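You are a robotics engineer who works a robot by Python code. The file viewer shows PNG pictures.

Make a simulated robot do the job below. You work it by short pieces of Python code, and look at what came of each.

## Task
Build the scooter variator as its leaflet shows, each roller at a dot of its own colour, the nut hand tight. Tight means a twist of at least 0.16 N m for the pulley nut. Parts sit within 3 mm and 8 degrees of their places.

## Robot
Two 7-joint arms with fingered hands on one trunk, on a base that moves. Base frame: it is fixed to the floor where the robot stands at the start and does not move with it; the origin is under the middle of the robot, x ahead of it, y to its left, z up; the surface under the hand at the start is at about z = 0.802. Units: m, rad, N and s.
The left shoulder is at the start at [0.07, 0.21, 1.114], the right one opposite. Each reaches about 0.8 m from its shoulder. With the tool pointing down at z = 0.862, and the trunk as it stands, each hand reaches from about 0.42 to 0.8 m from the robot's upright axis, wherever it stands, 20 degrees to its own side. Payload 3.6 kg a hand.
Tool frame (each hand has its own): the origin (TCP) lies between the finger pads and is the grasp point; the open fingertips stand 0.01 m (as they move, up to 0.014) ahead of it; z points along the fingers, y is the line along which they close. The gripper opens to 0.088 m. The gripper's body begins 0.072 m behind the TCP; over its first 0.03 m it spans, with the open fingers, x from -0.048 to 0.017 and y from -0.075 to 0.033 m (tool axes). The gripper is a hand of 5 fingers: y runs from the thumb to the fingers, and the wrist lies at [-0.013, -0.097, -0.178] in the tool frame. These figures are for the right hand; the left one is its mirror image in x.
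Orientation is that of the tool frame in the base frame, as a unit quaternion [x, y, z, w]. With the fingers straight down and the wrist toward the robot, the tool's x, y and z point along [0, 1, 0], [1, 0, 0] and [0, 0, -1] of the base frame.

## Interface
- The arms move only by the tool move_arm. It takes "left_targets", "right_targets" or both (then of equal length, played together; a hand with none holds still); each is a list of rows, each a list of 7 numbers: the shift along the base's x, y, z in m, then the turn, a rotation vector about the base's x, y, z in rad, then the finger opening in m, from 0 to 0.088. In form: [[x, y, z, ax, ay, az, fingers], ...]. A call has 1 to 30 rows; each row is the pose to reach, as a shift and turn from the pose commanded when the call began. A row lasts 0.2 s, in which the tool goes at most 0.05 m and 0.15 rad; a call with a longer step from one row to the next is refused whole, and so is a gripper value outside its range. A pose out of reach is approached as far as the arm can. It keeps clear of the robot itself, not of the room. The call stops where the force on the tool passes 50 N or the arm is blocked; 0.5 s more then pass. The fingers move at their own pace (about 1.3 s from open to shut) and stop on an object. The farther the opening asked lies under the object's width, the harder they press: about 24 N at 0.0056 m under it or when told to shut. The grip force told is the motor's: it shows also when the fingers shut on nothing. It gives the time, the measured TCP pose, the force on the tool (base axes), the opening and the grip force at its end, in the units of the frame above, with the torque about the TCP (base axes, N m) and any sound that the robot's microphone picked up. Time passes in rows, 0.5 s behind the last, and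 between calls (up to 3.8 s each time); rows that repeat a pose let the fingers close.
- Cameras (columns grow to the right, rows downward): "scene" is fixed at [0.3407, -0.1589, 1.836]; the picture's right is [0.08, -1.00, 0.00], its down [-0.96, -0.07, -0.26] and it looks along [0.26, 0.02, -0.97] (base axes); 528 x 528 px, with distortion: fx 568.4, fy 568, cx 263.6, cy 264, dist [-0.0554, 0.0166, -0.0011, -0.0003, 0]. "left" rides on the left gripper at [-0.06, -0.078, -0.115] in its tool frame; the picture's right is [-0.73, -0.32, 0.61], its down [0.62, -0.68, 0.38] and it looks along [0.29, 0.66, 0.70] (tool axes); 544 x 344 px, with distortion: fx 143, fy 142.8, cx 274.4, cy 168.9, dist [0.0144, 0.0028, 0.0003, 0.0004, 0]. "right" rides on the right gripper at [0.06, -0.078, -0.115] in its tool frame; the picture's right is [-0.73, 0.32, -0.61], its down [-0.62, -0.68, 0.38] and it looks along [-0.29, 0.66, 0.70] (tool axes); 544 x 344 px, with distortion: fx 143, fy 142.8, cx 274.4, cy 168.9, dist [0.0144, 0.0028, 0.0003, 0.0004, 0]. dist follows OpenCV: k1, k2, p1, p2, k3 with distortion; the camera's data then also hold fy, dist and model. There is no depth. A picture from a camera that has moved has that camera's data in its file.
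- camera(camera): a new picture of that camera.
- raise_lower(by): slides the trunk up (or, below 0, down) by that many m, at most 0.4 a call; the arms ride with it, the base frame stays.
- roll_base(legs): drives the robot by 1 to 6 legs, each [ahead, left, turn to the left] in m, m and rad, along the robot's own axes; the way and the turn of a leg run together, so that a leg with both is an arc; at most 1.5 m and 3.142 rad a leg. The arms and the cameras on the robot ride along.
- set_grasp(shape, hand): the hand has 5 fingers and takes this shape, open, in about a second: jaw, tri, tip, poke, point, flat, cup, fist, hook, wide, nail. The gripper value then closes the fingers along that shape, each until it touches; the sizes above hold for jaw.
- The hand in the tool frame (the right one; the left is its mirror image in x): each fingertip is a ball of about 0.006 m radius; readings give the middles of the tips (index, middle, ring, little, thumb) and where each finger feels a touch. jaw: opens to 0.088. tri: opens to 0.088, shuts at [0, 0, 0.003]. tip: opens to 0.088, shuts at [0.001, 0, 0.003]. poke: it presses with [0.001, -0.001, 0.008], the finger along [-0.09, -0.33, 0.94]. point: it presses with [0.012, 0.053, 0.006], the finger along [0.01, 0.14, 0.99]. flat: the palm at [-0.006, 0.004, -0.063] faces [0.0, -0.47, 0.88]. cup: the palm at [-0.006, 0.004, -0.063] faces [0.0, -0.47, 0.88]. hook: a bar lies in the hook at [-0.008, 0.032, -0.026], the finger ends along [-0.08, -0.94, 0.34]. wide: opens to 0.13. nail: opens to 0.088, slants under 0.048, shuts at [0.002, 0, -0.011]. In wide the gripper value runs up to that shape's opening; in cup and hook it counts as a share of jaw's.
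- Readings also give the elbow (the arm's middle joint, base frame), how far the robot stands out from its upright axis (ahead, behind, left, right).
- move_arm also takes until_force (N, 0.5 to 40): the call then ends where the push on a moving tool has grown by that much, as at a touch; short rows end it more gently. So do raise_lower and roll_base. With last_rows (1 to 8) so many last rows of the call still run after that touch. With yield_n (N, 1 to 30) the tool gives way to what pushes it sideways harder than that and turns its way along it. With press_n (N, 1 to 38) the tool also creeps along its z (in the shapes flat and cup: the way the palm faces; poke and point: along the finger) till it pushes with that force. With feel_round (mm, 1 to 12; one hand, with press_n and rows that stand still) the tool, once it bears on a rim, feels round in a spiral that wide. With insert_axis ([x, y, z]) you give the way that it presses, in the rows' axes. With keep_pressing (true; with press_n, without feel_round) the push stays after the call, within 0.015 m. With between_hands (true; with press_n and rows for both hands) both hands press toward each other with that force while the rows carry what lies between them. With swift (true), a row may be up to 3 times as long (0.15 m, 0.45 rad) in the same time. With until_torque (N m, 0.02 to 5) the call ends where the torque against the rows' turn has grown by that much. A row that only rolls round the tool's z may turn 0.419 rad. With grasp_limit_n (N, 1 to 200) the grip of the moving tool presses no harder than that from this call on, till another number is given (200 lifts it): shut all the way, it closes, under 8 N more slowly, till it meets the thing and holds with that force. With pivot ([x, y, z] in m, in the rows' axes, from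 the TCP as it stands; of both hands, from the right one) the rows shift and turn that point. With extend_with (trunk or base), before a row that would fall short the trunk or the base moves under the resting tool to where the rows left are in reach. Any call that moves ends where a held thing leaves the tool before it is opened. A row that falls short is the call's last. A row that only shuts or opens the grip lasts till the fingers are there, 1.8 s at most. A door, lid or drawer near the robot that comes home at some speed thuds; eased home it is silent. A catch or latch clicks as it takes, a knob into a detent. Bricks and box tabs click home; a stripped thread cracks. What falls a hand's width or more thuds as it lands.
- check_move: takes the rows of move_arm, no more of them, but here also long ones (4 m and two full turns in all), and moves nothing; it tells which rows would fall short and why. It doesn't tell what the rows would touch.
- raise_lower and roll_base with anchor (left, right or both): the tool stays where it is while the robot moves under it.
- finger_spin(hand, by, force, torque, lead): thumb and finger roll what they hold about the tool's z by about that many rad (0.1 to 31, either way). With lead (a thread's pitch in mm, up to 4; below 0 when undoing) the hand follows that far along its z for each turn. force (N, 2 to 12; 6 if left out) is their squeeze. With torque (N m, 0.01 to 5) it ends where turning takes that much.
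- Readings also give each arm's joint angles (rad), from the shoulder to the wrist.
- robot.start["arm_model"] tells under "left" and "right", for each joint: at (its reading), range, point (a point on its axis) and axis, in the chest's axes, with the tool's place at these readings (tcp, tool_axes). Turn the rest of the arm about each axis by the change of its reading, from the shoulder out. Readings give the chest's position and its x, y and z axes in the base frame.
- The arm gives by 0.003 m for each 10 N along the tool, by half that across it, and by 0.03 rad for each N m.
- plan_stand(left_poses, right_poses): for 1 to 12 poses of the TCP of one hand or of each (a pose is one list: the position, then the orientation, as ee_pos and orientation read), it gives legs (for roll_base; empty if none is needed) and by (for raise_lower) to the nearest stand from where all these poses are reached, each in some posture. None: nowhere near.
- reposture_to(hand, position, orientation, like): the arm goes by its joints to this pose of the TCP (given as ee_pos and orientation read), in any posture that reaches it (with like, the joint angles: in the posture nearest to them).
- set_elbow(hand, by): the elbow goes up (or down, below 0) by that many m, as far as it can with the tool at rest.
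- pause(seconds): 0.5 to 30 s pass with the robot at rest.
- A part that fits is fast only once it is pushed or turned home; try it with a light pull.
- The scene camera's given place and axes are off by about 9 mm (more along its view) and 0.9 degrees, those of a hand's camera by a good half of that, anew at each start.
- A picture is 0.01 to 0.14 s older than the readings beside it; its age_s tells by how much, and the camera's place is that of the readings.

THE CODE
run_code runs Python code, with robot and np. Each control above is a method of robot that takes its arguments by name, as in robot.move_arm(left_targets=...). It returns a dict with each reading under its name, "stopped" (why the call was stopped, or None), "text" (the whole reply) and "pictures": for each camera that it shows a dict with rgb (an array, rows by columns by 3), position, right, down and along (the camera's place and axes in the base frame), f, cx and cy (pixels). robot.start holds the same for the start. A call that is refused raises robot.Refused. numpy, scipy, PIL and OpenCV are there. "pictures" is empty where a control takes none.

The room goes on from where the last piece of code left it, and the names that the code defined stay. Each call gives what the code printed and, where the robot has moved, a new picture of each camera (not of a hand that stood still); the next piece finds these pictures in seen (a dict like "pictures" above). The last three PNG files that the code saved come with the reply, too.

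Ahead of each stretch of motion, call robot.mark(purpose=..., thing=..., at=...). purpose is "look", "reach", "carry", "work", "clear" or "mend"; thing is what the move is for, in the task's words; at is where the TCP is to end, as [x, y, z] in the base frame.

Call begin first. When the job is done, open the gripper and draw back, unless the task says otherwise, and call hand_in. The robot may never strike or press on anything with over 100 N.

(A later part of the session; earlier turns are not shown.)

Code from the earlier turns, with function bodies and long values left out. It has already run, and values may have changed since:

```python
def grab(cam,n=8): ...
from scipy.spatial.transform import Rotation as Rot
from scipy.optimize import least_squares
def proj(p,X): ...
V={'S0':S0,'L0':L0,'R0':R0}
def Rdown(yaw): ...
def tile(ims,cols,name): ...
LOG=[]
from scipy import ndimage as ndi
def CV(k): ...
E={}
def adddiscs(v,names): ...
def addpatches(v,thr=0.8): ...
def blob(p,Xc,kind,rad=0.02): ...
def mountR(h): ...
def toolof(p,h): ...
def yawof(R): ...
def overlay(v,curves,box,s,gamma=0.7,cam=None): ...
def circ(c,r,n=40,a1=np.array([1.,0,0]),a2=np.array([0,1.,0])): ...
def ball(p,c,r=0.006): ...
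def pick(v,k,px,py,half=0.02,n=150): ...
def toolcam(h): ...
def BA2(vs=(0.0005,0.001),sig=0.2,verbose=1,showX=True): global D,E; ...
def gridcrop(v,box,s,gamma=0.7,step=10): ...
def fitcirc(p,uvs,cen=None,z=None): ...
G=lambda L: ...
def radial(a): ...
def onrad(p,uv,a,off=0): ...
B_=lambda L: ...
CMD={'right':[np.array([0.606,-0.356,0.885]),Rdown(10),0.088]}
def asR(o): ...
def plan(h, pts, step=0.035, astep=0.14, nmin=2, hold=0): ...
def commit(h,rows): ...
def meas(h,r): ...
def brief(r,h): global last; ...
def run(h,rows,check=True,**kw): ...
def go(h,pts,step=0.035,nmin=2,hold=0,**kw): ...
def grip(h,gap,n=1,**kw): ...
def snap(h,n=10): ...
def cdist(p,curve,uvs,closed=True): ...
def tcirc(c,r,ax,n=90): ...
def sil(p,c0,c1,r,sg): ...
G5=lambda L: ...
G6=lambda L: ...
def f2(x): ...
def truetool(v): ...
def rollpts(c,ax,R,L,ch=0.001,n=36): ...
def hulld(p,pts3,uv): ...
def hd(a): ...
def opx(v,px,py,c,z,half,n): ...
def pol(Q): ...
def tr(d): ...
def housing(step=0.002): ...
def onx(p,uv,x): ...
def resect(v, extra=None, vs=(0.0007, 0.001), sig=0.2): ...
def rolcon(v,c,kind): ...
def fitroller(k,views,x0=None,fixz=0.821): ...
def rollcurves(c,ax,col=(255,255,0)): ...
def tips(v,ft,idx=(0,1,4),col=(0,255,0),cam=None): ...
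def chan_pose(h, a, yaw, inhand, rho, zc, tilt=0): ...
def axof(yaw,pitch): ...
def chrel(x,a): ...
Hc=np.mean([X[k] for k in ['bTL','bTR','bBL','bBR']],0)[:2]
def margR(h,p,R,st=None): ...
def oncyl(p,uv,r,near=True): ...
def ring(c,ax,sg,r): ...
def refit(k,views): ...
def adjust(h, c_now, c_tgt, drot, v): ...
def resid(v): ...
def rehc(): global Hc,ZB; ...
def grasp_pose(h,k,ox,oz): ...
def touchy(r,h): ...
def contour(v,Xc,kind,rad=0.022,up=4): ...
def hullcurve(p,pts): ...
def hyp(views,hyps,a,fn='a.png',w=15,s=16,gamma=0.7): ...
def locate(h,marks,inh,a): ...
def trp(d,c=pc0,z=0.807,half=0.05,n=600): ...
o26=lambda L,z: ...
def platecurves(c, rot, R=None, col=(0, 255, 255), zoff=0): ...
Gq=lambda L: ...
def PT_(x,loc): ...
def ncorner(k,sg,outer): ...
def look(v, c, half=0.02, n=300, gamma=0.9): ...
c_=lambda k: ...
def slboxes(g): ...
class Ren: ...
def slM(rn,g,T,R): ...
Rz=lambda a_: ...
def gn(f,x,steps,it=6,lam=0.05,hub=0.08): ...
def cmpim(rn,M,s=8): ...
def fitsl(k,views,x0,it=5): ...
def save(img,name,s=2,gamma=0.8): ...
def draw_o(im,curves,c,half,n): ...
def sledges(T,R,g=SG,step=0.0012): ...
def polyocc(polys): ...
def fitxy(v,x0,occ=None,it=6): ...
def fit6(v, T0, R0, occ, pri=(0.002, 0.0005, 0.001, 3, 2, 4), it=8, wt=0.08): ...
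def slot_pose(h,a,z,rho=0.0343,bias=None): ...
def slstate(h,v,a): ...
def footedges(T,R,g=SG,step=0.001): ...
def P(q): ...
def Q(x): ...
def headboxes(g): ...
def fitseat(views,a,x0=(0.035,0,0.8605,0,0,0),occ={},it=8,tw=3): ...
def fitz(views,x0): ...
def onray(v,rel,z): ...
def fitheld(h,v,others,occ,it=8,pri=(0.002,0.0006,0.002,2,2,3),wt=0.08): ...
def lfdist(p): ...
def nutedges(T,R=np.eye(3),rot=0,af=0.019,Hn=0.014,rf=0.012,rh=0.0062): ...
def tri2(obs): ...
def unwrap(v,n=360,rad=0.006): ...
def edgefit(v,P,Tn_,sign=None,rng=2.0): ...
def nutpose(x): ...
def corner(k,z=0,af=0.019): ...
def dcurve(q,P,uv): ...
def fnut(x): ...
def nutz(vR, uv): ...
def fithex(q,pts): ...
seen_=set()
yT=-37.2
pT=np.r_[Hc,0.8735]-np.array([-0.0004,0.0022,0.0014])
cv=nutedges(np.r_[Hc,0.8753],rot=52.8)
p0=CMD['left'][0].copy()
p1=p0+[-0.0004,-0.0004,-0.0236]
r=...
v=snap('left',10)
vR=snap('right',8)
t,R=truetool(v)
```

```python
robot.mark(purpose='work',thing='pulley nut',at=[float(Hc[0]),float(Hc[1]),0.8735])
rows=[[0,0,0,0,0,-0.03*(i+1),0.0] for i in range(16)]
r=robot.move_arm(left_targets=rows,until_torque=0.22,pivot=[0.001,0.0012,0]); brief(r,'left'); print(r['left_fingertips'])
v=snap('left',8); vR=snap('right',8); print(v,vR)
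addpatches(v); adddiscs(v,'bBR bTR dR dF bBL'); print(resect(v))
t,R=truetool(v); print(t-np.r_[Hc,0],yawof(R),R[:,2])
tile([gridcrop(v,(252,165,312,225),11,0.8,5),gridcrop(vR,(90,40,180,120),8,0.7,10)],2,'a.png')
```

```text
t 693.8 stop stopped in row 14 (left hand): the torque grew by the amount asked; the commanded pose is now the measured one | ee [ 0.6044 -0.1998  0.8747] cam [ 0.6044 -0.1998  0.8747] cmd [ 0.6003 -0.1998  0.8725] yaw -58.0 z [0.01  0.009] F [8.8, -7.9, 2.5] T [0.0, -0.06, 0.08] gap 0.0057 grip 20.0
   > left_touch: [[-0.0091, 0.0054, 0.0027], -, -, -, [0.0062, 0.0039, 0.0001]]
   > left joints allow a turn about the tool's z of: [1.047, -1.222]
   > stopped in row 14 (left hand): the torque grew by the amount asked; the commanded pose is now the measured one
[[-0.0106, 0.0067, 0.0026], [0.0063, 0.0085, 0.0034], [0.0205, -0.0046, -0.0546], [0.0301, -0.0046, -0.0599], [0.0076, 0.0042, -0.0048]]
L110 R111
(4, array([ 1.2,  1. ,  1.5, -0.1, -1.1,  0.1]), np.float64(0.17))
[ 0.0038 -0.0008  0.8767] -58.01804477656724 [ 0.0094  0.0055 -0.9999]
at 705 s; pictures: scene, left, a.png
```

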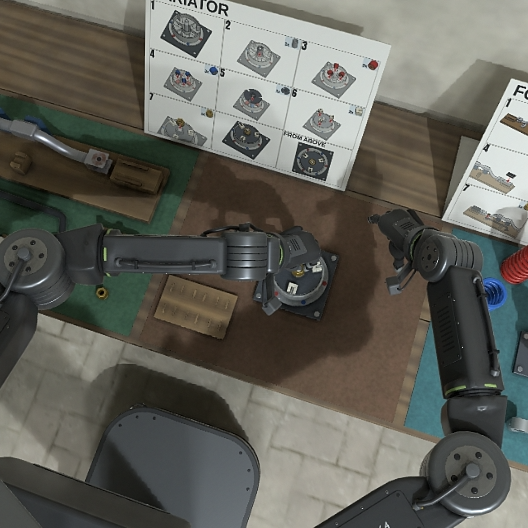

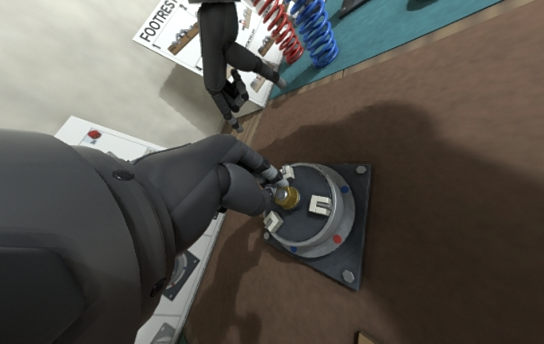

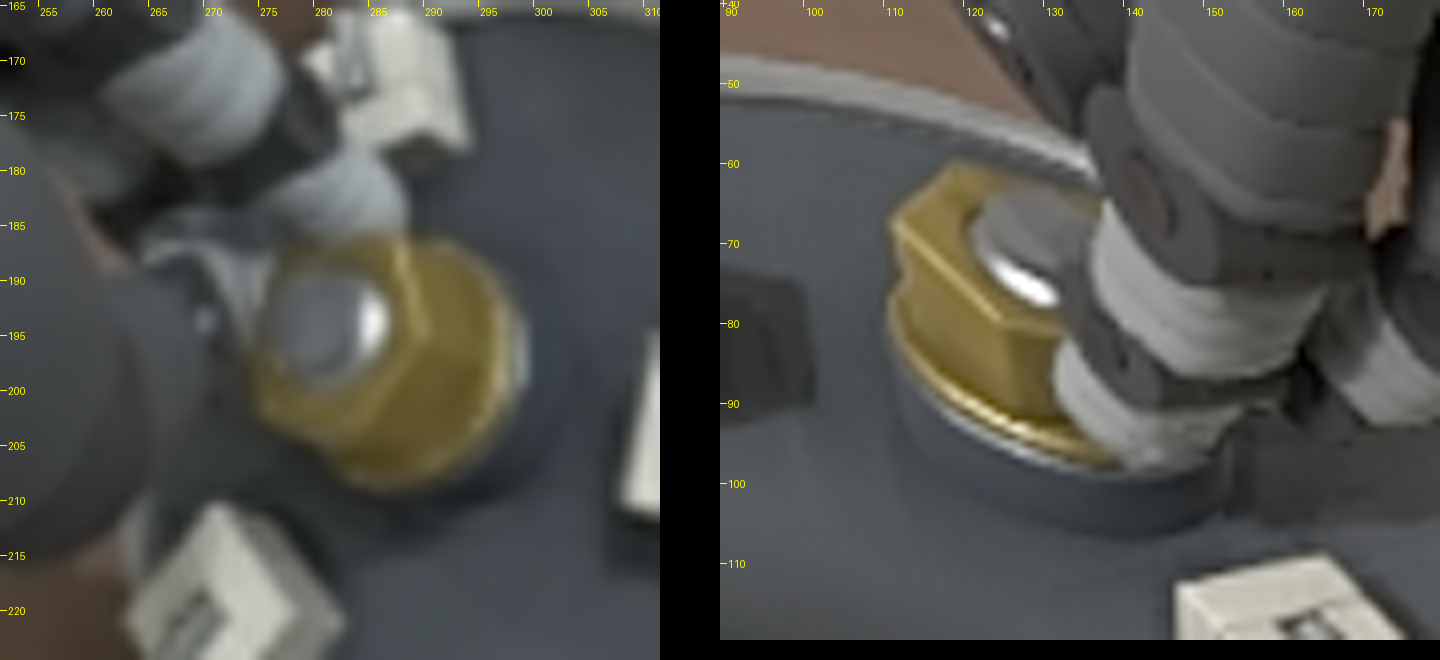

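```python
CMD['left']=[np.array(r['left_ee_pos'])-np.array([0.0,0.0005,0.0012]),Rot.from_quat(r['left_orientation']).as_matrix(),0.0]
robot.mark(purpose='mend',thing='pulley nut',at=[float(Hc[0]),float(Hc[1]),0.8712])
r=grip('left',0.032)
print(r['left_fingertips'])
v=snap('left',8); addpatches(v); adddiscs(v,'bBR bTR dR dF bBL dFL'); print(v,resect(v))
t,R=truetool(v); print(t-np.r_[Hc,0],yawof(R),R[:,2])
cv=nutedges(np.r_[Hc,0.8753],rot=52.8)
vR=snap('right',10); addpatches(vR); adddiscs(vR,'bBR bTR dF dR'); print(vR,resect(vR))
tile([overlay(v,cv,(252,165,312,225),11,0.8),overlay(vR,nutedges(np.r_[Hc-[0.0001,0],0.8753],rot=52.8,af=0.0191),(100,50,165,110),11,0.7)],2,'a.png')
```

```text
t 707.7 stop None | ee [ 0.605  -0.2013  0.8767] cam [ 0.605  -0.2013  0.8767] cmd [ 0.6044 -0.2003  0.8735] yaw -58.2 z [0.007 0.004] F [0.2, 0.2, 0.4] T [0.03, -0.02, 0.03] gap 0.0332 grip 0.1
   > left_mean force: [1.77, -2.54, 0.63]
   > left joints allow a turn about the tool's z of: [1.047, -1.222]
[[-0.0072, 0.0219, 0.0036], [0.0072, 0.0215, 0.003], [0.021, -0.006, -0.0458], [0.0293, -0.0065, -0.0521], [0.0, -0.0244, 0.0022]]
L112 (5, array([ 0.5,  0.8,  0.6,  0.1,  0.2, -0. ]), np.float64(0.14))
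[ 0.0043 -0.0016  0.8773] -58.05747735254132 [ 0.0091  0.0061 -0.9999]
R113 (14, array([-0.4, -0.1, -0. , -0.3, -0.1,  1.2]), np.float64(0.07))
at 720 s; pictures: scene, left, a.png
```

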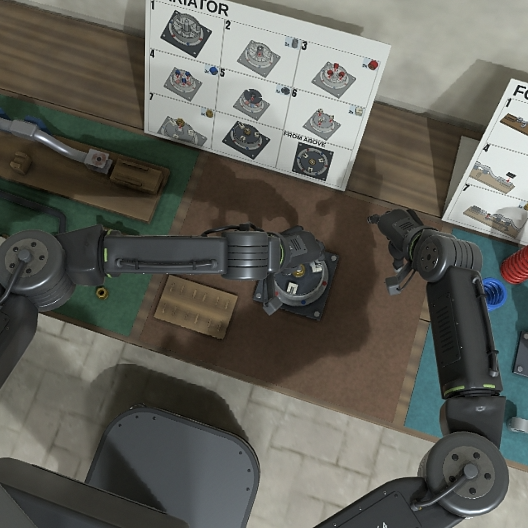

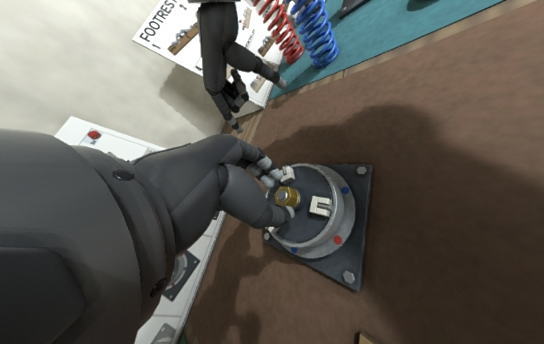

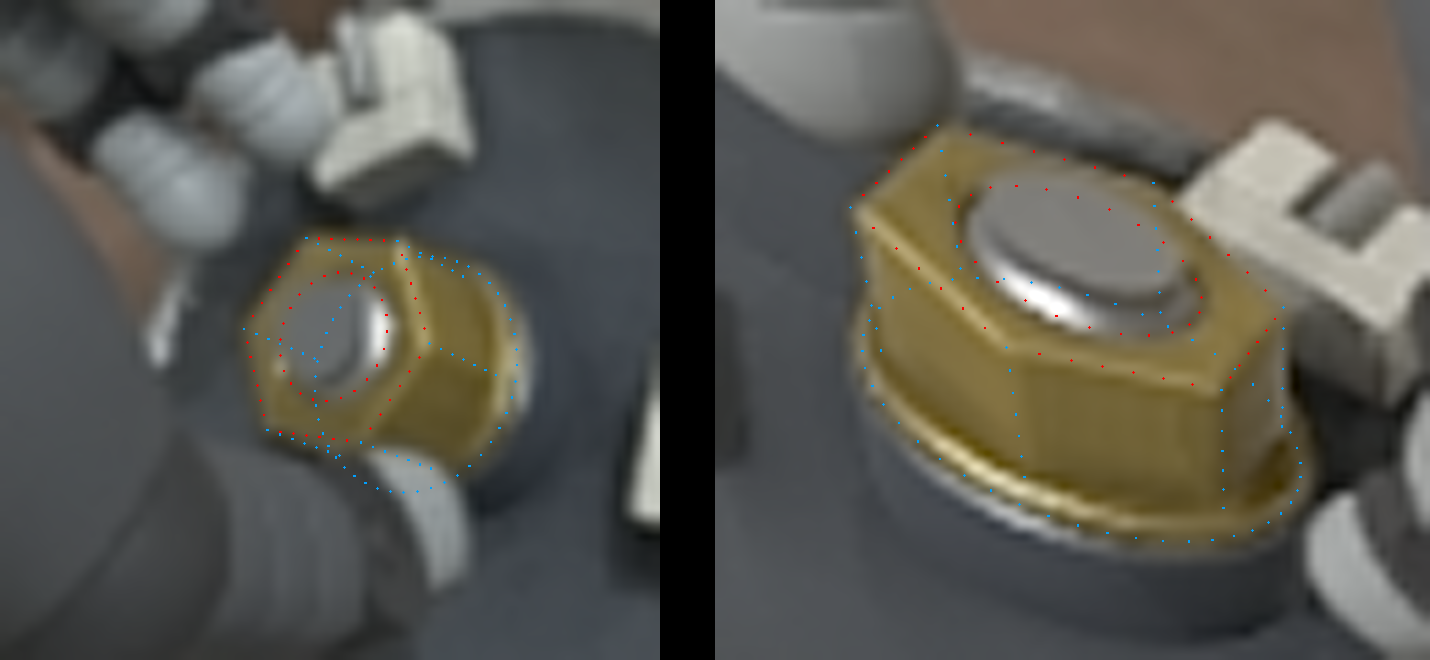

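```python
def nutrot(qa,qb):
    # turn of the nut between two side views, from its top face
    u=np.linspace(-0.0125,0.0125,80); XX,YY=np.meshgrid(u,u); rr=np.hypot(XX,YY); m=(rr>0.0075)&(rr<0.0125)&((XX*0.28+YY*0.96)<0.002)
    P=np.c_[XX[m],YY[m],np.zeros(m.sum())]
    def samp(q,x):
        W=P@Rz(x[0]).T+np.r_[Hc+x[1:3],0.8753]; uv=proj(CV(q),W); im=V[q]['f32'].mean(-1)
        a=ndi.map_coordinates(im,[uv[:,1],uv[:,0]],order=3); return (a-a.mean())/a.std()
    A=samp(qa,np.zeros(3)); so=least_squares(lambda x:samp(qb,x*[1,1e-3,1e-3])-A,[0.1,0.01,0.01],diff_step=None,loss='soft_l1',f_scale=0.3)
    return so.x.round(2),np.sqrt(np.mean(so.fun**2)).round(2)
print(nutrot('R107','R105'),nutrot('R107','R113'))
t,R=truetool('L112'); yT=-34
p0=CMD['left'][0].copy(); tgt=np.r_[Hc,0.8712]+Rdown(yT)@np.array([0.0008,0,0])
p1=p0+tgt-t; R1=Rdown(yT)@R.T@CMD['left'][1]
r=go('left',[(p0+(p1-p0)*[0.8,0.8,0.3],Rot.from_rotvec(0.7*Rot.from_matrix(R1@CMD['left'][1].T).as_rotvec()).as_matrix()@CMD['left'][1],0.032),(p1,R1,0.029)],step=0.006,until_force=4)
v=snap('left',8); addpatches(v); adddiscs(v,'bBR bTR dR dF bBL'); print(v,resect(v))
t,R=truetool(v); print(t-np.r_[Hc,0],yawof(R),R[:,2],R.T@(np.r_[Hc,0.8753]-t),r['left_fingertips'])
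vR=snap('right',8)
tile([overlay(v,cv,(252,165,312,225),11,0.8),gridcrop(vR,(85,40,180,120),8,0.7,10)],2,'a.png')
```

```text
(array([ 0.49, -0.21, -0.5 ]), np.float32(0.4)) (array([ 0.36, -0.37, -0.61]), np.float32(0.41))
t 723.6 stop None | ee [ 0.5972 -0.1954  0.8678] cam [ 0.5972 -0.1954  0.8678] cmd [ 0.6005 -0.198   0.8674] yaw -33.7 z [-0.004 -0.   ] F [-0.1, -0.7, 0.3] T [0.0, 0.0, -0.04] gap 0.0306 grip 0.1
   > left_touch: [[-0.0062, 0.0147, 0.0045], -, -, -, -]
   > left joints allow a turn about the tool's z of: [1.571, -0.873]
L114 (9, array([ 0.6,  0.5,  0.3,  0.2, -0.3,  0.5]), np.float64(0.11))
[-0.0026  0.0043  0.8678] -33.84098317323418 [-0.0027  0.0011 -1.    ] [-0.0022  0.0045 -0.0075] [[-0.0076, 0.0205, 0.0032], [0.0072, 0.0215, 0.003], [0.021, -0.006, -0.0458], [0.0311, -0.0076, -0.053], [-0.0007, -0.0209, 0.0017]]
at 734 s; pictures: scene, left, a.png
```

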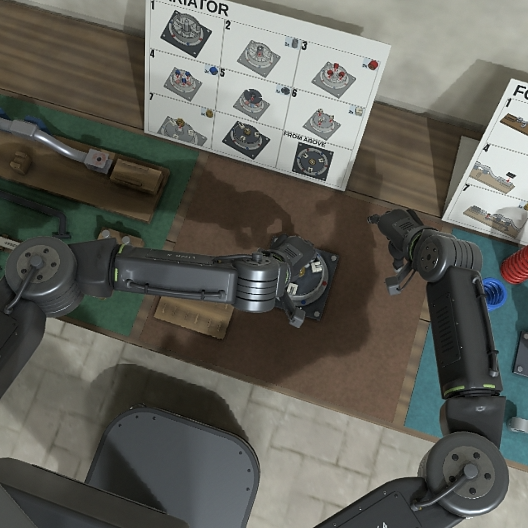

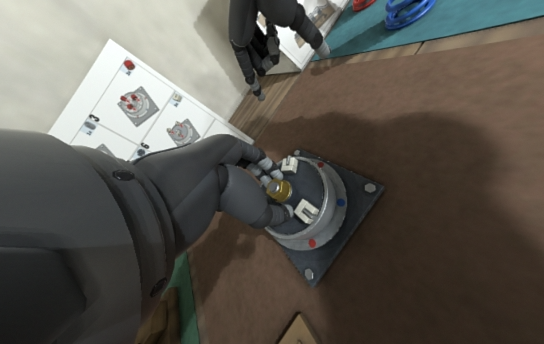

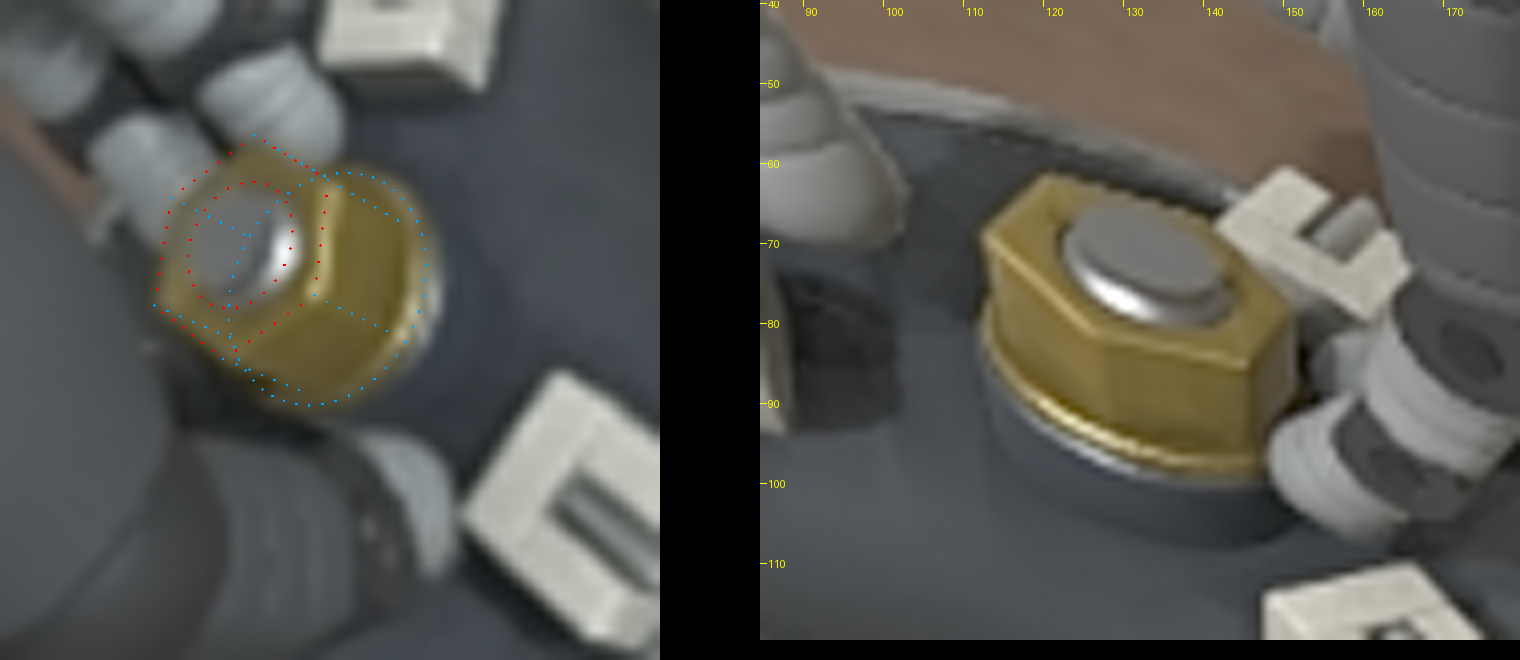

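```python
p0=CMD['left'][0].copy(); tgt=np.r_[Hc,0.8710]+Rdown(yT)@np.array([0.0006,0,0]); d=tgt-t; print(d)
r=go('left',[(p0+d,CMD['left'][1],0.029)],step=0.004)
v=snap('left',8); addpatches(v); adddiscs(v,'bBR bTR dR dF bBL'); print(v,resect(v))
t,R=truetool(v); print(t-np.r_[Hc,0],yawof(R),R[:,2],R.T@(np.r_[Hc,0.8753]-t),r['left_fingertips'])
vR=snap('right',8)
tile([overlay(v,cv,(252,165,312,225),11,0.8),gridcrop(vR,(85,40,180,120),8,0.7,10)],2,'a.png')
```

```text
[ 0.0029 -0.0038  0.0032]
t 737.5 stop None | ee [ 0.6012 -0.1975  0.8705] cam [ 0.6012 -0.1975  0.8705] cmd [ 0.6035 -0.2019  0.8706] yaw -33.7 z [-0.004 -0.   ] F [0.7, 0.6, -0.1] T [0.03, 0.03, -0.01] gap 0.0309 grip 0.1
   > left joints allow a turn about the tool's z of: [1.396, -0.873]
L116 (9, array([ 0.4,  0.2,  1.1,  0. , -2. , -0.3]), np.float64(0.13))
[-0.0001  0.0006  0.8714] -33.81030791294125 [-0.0036  0.002  -1.    ] [-0.0005  0.0004 -0.0039] [[-0.0077, 0.0214, 0.0027], [0.0072, 0.0215, 0.003], [0.0209, -0.0059, -0.0476], [0.0311, -0.0076, -0.053], [-0.0007, -0.0209, 0.0017]]
at 748 s; pictures: scene, left, a.png
```

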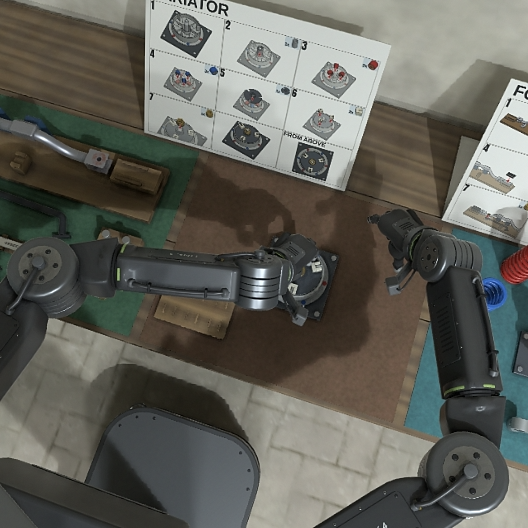

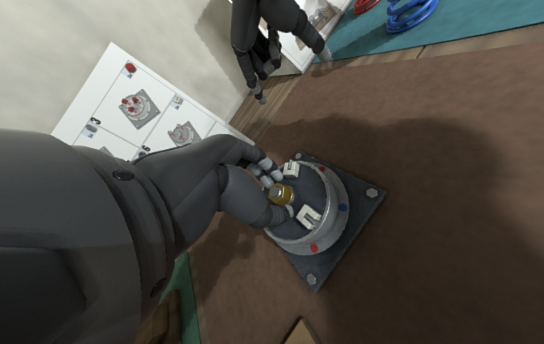

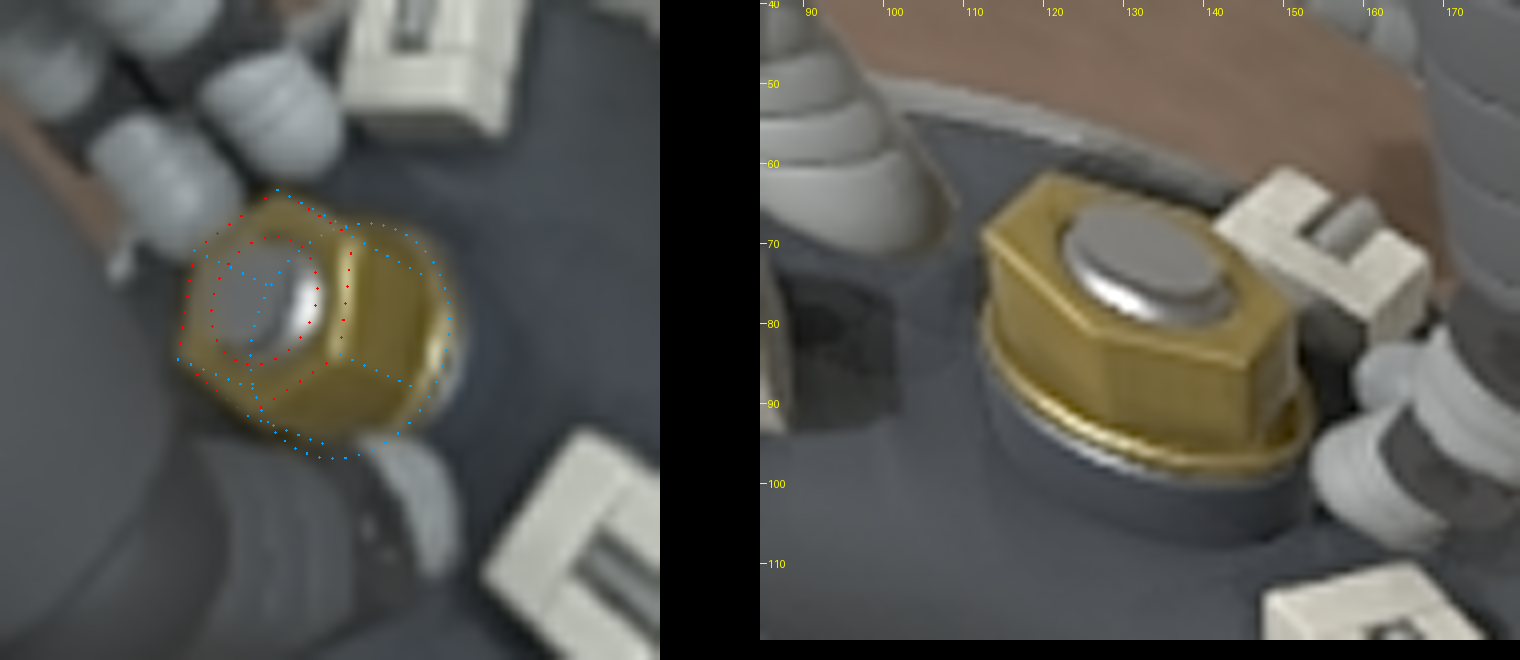

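```python
robot.mark(purpose='work',thing='pulley nut',at=[float(Hc[0]),float(Hc[1]),0.8712])
r=grip('left',0.0,grasp_limit_n=22); print(r['left_fingertips'])
TQ=[]
def twist(n,step=0.03,lim=0.25):
    global r
    rows=[[0,0,0,0,0,-step*(i+1),0.0] for i in range(n)]
    r=robot.move_arm(left_targets=rows,until_torque=lim); commit('left',np.array(rows)); brief(r,'left'); print(r['left_fingertips'])
    TQ.append((yawof(meas('left',r)[2]),r['left_ft_torque'][2]))
if touchy(r,'left') is not None: twist(6)
v=snap('left',6); vR=snap('right',6)
tile([gridcrop(v,(252,165,312,225),11,0.8,5),gridcrop(vR,(85,40,180,120),8,0.7,10)],2,'a.png')
```

```text
t 750.7 stop None | ee [ 0.6017 -0.1976  0.8707] cam [ 0.6017 -0.1976  0.8707] cmd [ 0.6035 -0.2019  0.8706] yaw -33.7 z [-0.004 -0.002] F [2.5, -0.2, 0.8] T [-0.03, -0.06, 0.04] gap 0.0145 grip 16.4
   > left_mean force: [0.69, -0.18, 0.14]
   > left_touch: [[-0.0065, 0.0089, 0.004], [0.0043, 0.0116, 0.008], -, -, [-0.0016, -0.0098, 0.0015]]
   > left joints allow a turn about the tool's z of: [1.396, -0.873]
[[-0.0066, 0.0121, 0.004], [0.007, 0.0128, 0.0036], [0.0207, -0.0055, -0.05], [0.0292, -0.0073, -0.0538], [0.0004, -0.0141, 0.0019]]
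t 752.9 stop None | ee [ 0.6017 -0.1976  0.8704] cam [ 0.6017 -0.1976  0.8704] cmd [ 0.6035 -0.2019  0.8706] yaw -44.1 z [-0.004  0.005] F [4.8, 1.0, -0.5] T [-0.04, -0.09, 0.14] gap 0.0117 grip 22.1
   > left_touch: [[-0.0065, 0.0089, 0.0032], [0.0029, 0.0095, 0.009], -, -, [-0.0031, -0.0102, 0.0022]]
   > left joints allow a turn about the tool's z of: [1.396, -1.047]
[[-0.0066, 0.0121, 0.004], [0.0055, 0.0115, 0.0032], [0.0212, -0.0045, -0.0554], [0.0309, -0.0051, -0.0593], [-0.0027, -0.014, 0.0012]]
at 761 s; pictures: scene, left, a.png
```

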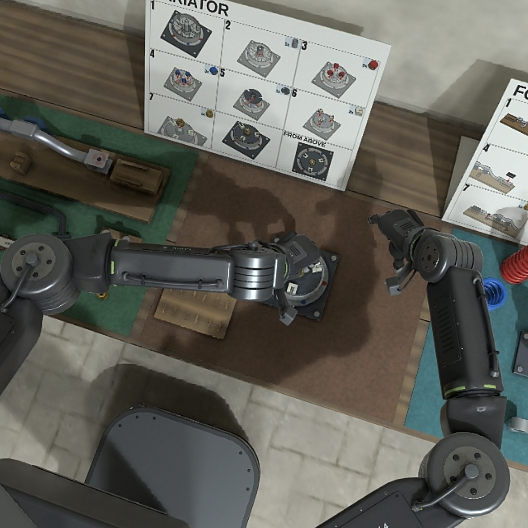

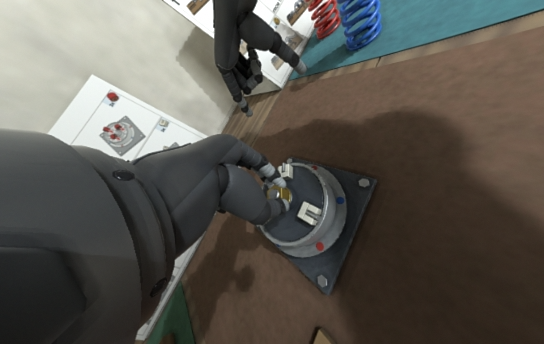

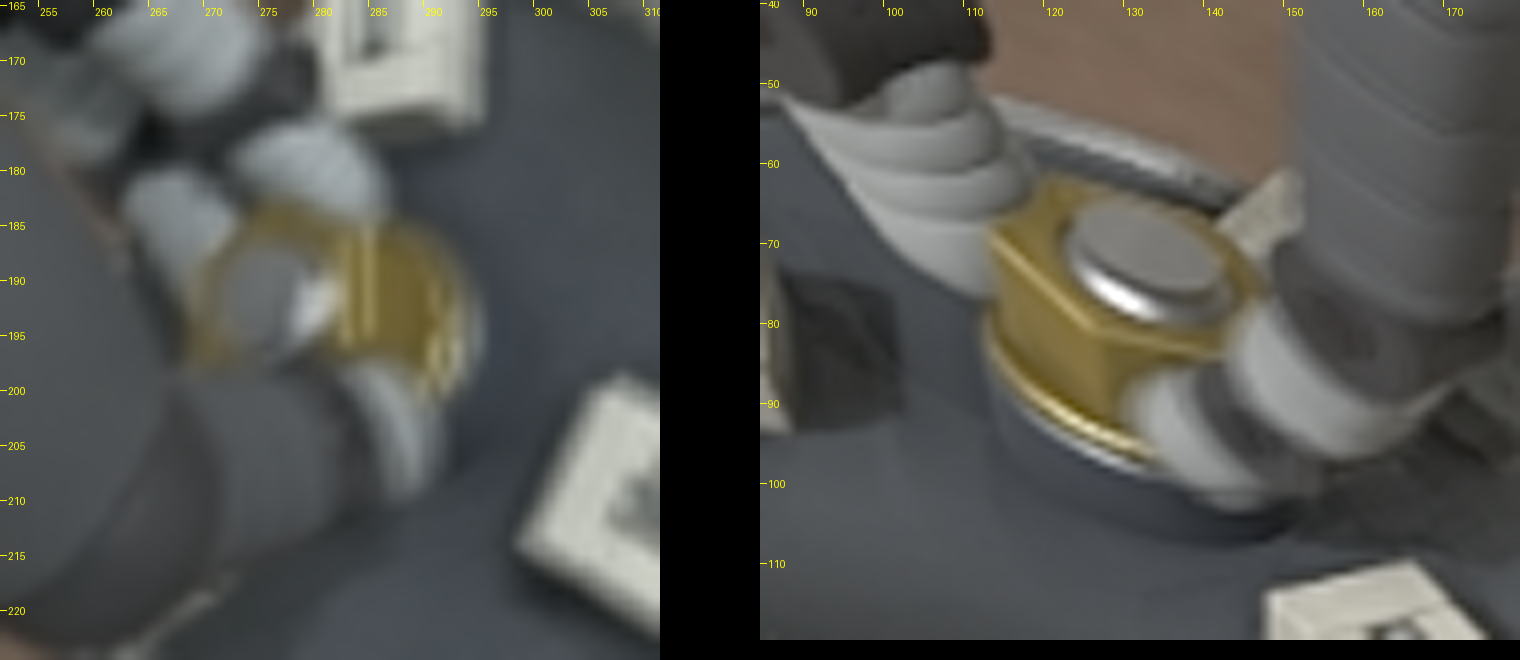

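```python
r=robot.pause(seconds=0.5); brief(r,'left'); print(r['left_fingertips'])
tc=touchy(r,'left')
if tc is not None and tc[4] is not None and tc[4][1]<-0.006:
    twist(4,lim=0.2)
    for i in range(3):
        r=robot.pause(seconds=0.5); print(r['time'],r['left_ee_pos'],r['left_force'],r['left_ft_torque'],r['left_finger_force'],touchy(r,'left'))
v=snap('left',2); vR=snap('right',2)
tile([gridcrop(v,(252,165,312,225),11,0.8,5),gridcrop(vR,(85,40,180,120),8,0.7,10)],2,'a.png')
```

```text
t 763.5 stop None | ee [ 0.6031 -0.1952  0.8718] cam [ 0.6031 -0.1952  0.8718] cmd [ 0.6035 -0.2019  0.8706] yaw -43.6 z [0.002 0.005] F [5.4, 5.0, 0.9] T [-0.06, -0.09, 0.21] gap 0.0105 grip 22.0
   > left_mean force: [6.6, 5.29, 1.99]
   > left_touch: [[-0.0077, 0.0097, 0.0052], [0.0023, 0.004, 0.0052], -, -, [-0.0011, -0.011, 0.0021]]
[[-0.0067, 0.0099, 0.0037], [0.0074, 0.0075, 0.0007], [0.0212, -0.0045, -0.0554], [0.0309, -0.0051, -0.0593], [-0.001, -0.0143, 0.0016]]
t 765.3 stop None | ee [ 0.6072 -0.1997  0.8709] cam [ 0.6072 -0.1997  0.8709] cmd [ 0.6035 -0.2019  0.8706] yaw -50.8 z [-0.002  0.006] F [17.3, -4.6, 3.0] T [-0.03, -0.03, 0.17] gap 0.0057 grip 22.3
   > left_touch: [[-0.0081, 0.0055, 0.0046], -, -, -, -]
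   > left joints allow a turn about the tool's z of: [1.222, -1.047]
[[-0.0079, 0.0076, 0.0024], [0.0077, 0.0087, 0.003], [0.0212, -0.0045, -0.0554], [0.0309, -0.0051, -0.0593], [0.0058, 0.0049, -0.0048]]
766.2 [0.6028, -0.2014, 0.8728] [9.5, -8.3, 4.3] [-0.07, 0.03, 0.04] 22.1 [[-0.0083, 0.0044, 0.0052], None, None, None, [0.0066, 0.0037, 0.0]]
767.1 [0.6031, -0.2012, 0.8731] [9.9, -7.8, 4.7] [-0.08, -0.01, 0.01] 22.3 [[-0.0088, 0.0044, 0.0043], None, None, None, None]
768.0 [0.6031, -0.2012, 0.8731] [9.3, -7.3, 4.2] [-0.05, 0.03, 0.09] 22.4 [[-0.0083, 0.0045, 0.0045], None, None, None, None]
at 771 s; pictures: scene, left, a.png
```

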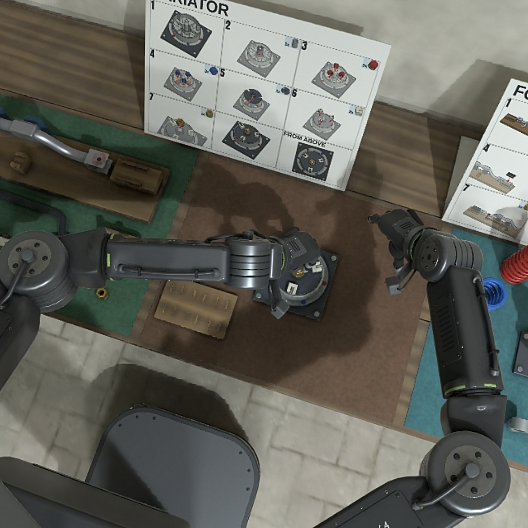

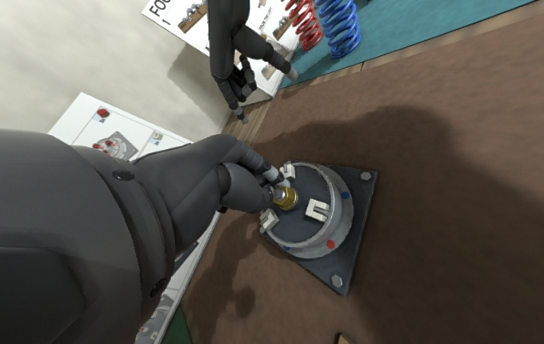

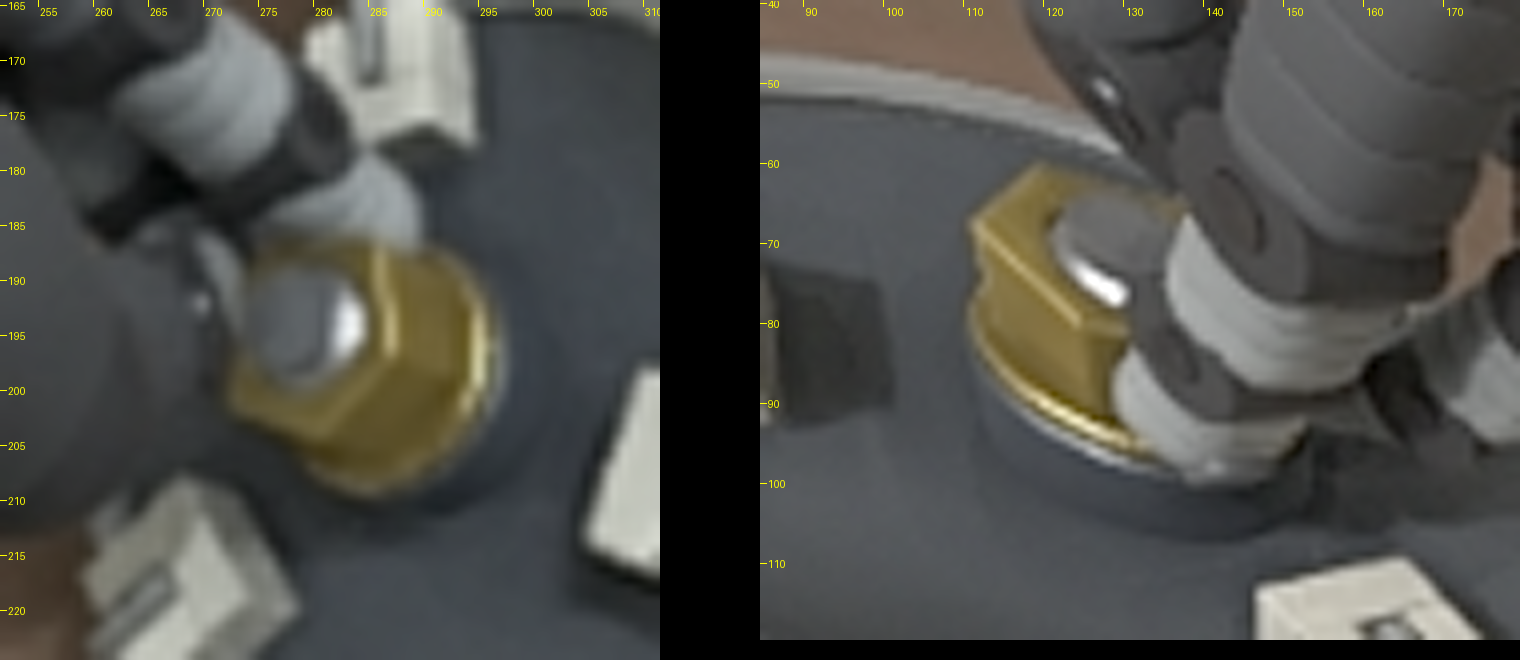

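```python
for h in ('left','right'):
    a=np.array([[q['time'],*q[h+'_ft_torque'],np.linalg.norm(q[h+'_force'])] for q in LOG if h+'_ft_torque' in q])
    m=(a[:,4]<1.5); print(h,m.sum(),a[m,1:4].mean(0).round(3),a[m,1:4].std(0).round(3))
    m2=m&(a[:,0]>400); print('  late',m2.sum(),a[m2,1:4].mean(0).round(3),a[m2,1:4].std(0).round(3))
print(vR); addpatches(vR); adddiscs(vR,'bBR bTR dF dR'); print(resect(vR))
for q in ('R111',): addpatches(q); adddiscs(q,'bBR bTR dF dR'); resect(q)
tile([gridcrop(q,(106,56,136,100),16,0.7,5) for q in ('R111','R113',vR)],3,'a.png')
```

```text
left 89 [ 0.001 -0.001  0.   ] [0.021 0.021 0.022]
  late 12 [0.01  0.    0.001] [0.018 0.024 0.018]
right 94 [0.001 0.001 0.003] [0.017 0.017 0.023]
  late 18 [ 0.003 -0.002  0.001] [0.018 0.019 0.025]
R121
(14, array([-0.9, -0.4, -0.6, -0. ,  0.4,  0.5]), np.float64(0.06))
at 771 s; pictures: a.png
```

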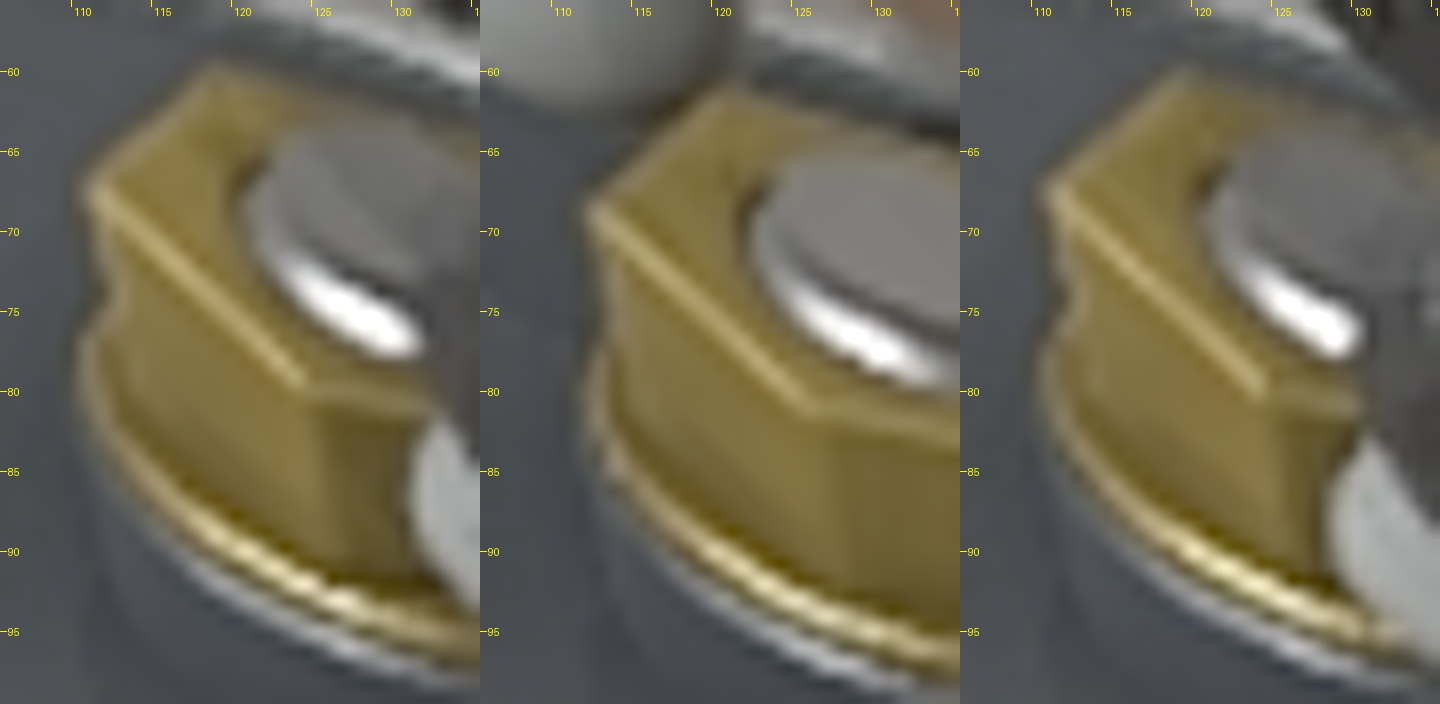

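```python
pE=np.array([0.62,-0.035,0.93])
robot.mark(purpose='clear',thing='pulley nut',at=[float(q) for q in pE])
r=grip('left',0.030); print(r['left_fingertips'])
CMD['left'][0]=np.array(r['left_ee_pos'])-np.array([-0.001,0.001,0.001]); p0=CMD['left'][0].copy()
r=go('left',[(p0+[0,0,0.02],CMD['left'][1],0.034),(p0+[0.003,0.035,0.048],-48,0.055),(pE,-42,0.088)],step=0.03)
v=snap('left',10); vR=snap('right',12); print(v,vR)
addpatches(vR); adddiscs(vR,'bBR bTR dF dR'); print(resect(vR))
V['S99']=grab('scene',10); E['S99']=E['S77']
save(V['S99']['rgb'],'a.png',2)
tile([gridcrop(vR,(10,30,220,195),5,0.7,10)],1,'b.png')
save(V[v]['rgb'],'c.png',2)
```

```text
t 774.5 stop None | ee [ 0.6037 -0.1998  0.8728] cam [ 0.6037 -0.1998  0.8728] cmd [ 0.6035 -0.2019  0.8706] yaw -51.0 z [-0.003  0.001] F [0.4, 0.5, 1.3] T [-0.02, -0.01, -0.01] gap 0.0303 grip 0.1
   > left_mean force: [2.88, -2.03, 0.5]
   > left joints allow a turn about the tool's z of: [1.047, -1.047]
[[-0.0077, 0.021, 0.0021], [0.0066, 0.0212, 0.0042], [0.0208, -0.0047, -0.0467], [0.0311, -0.0065, -0.0531], [0.0003, -0.021, 0.0024]]
t 777.5 stop None | ee [ 0.6155 -0.0316  0.9288] cam [ 0.6155 -0.0316  0.9288] cmd [ 0.62  -0.035  0.93 ] yaw -41.9 z [-0.002 -0.001] F [-0.2, -0.3, 0.1] T [0.01, -0.02, 0.04] gap 0.0823 grip 0.0
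   > left joints allow a turn about the tool's z of: [1.745, -1.92]
L122 R123
(14, array([-0.8, -0.1,  0.3,  1.5, -1. ,  0.5]), np.float64(0.08))
at 798 s; pictures: scene, left, a.png, b.png, c.png
```

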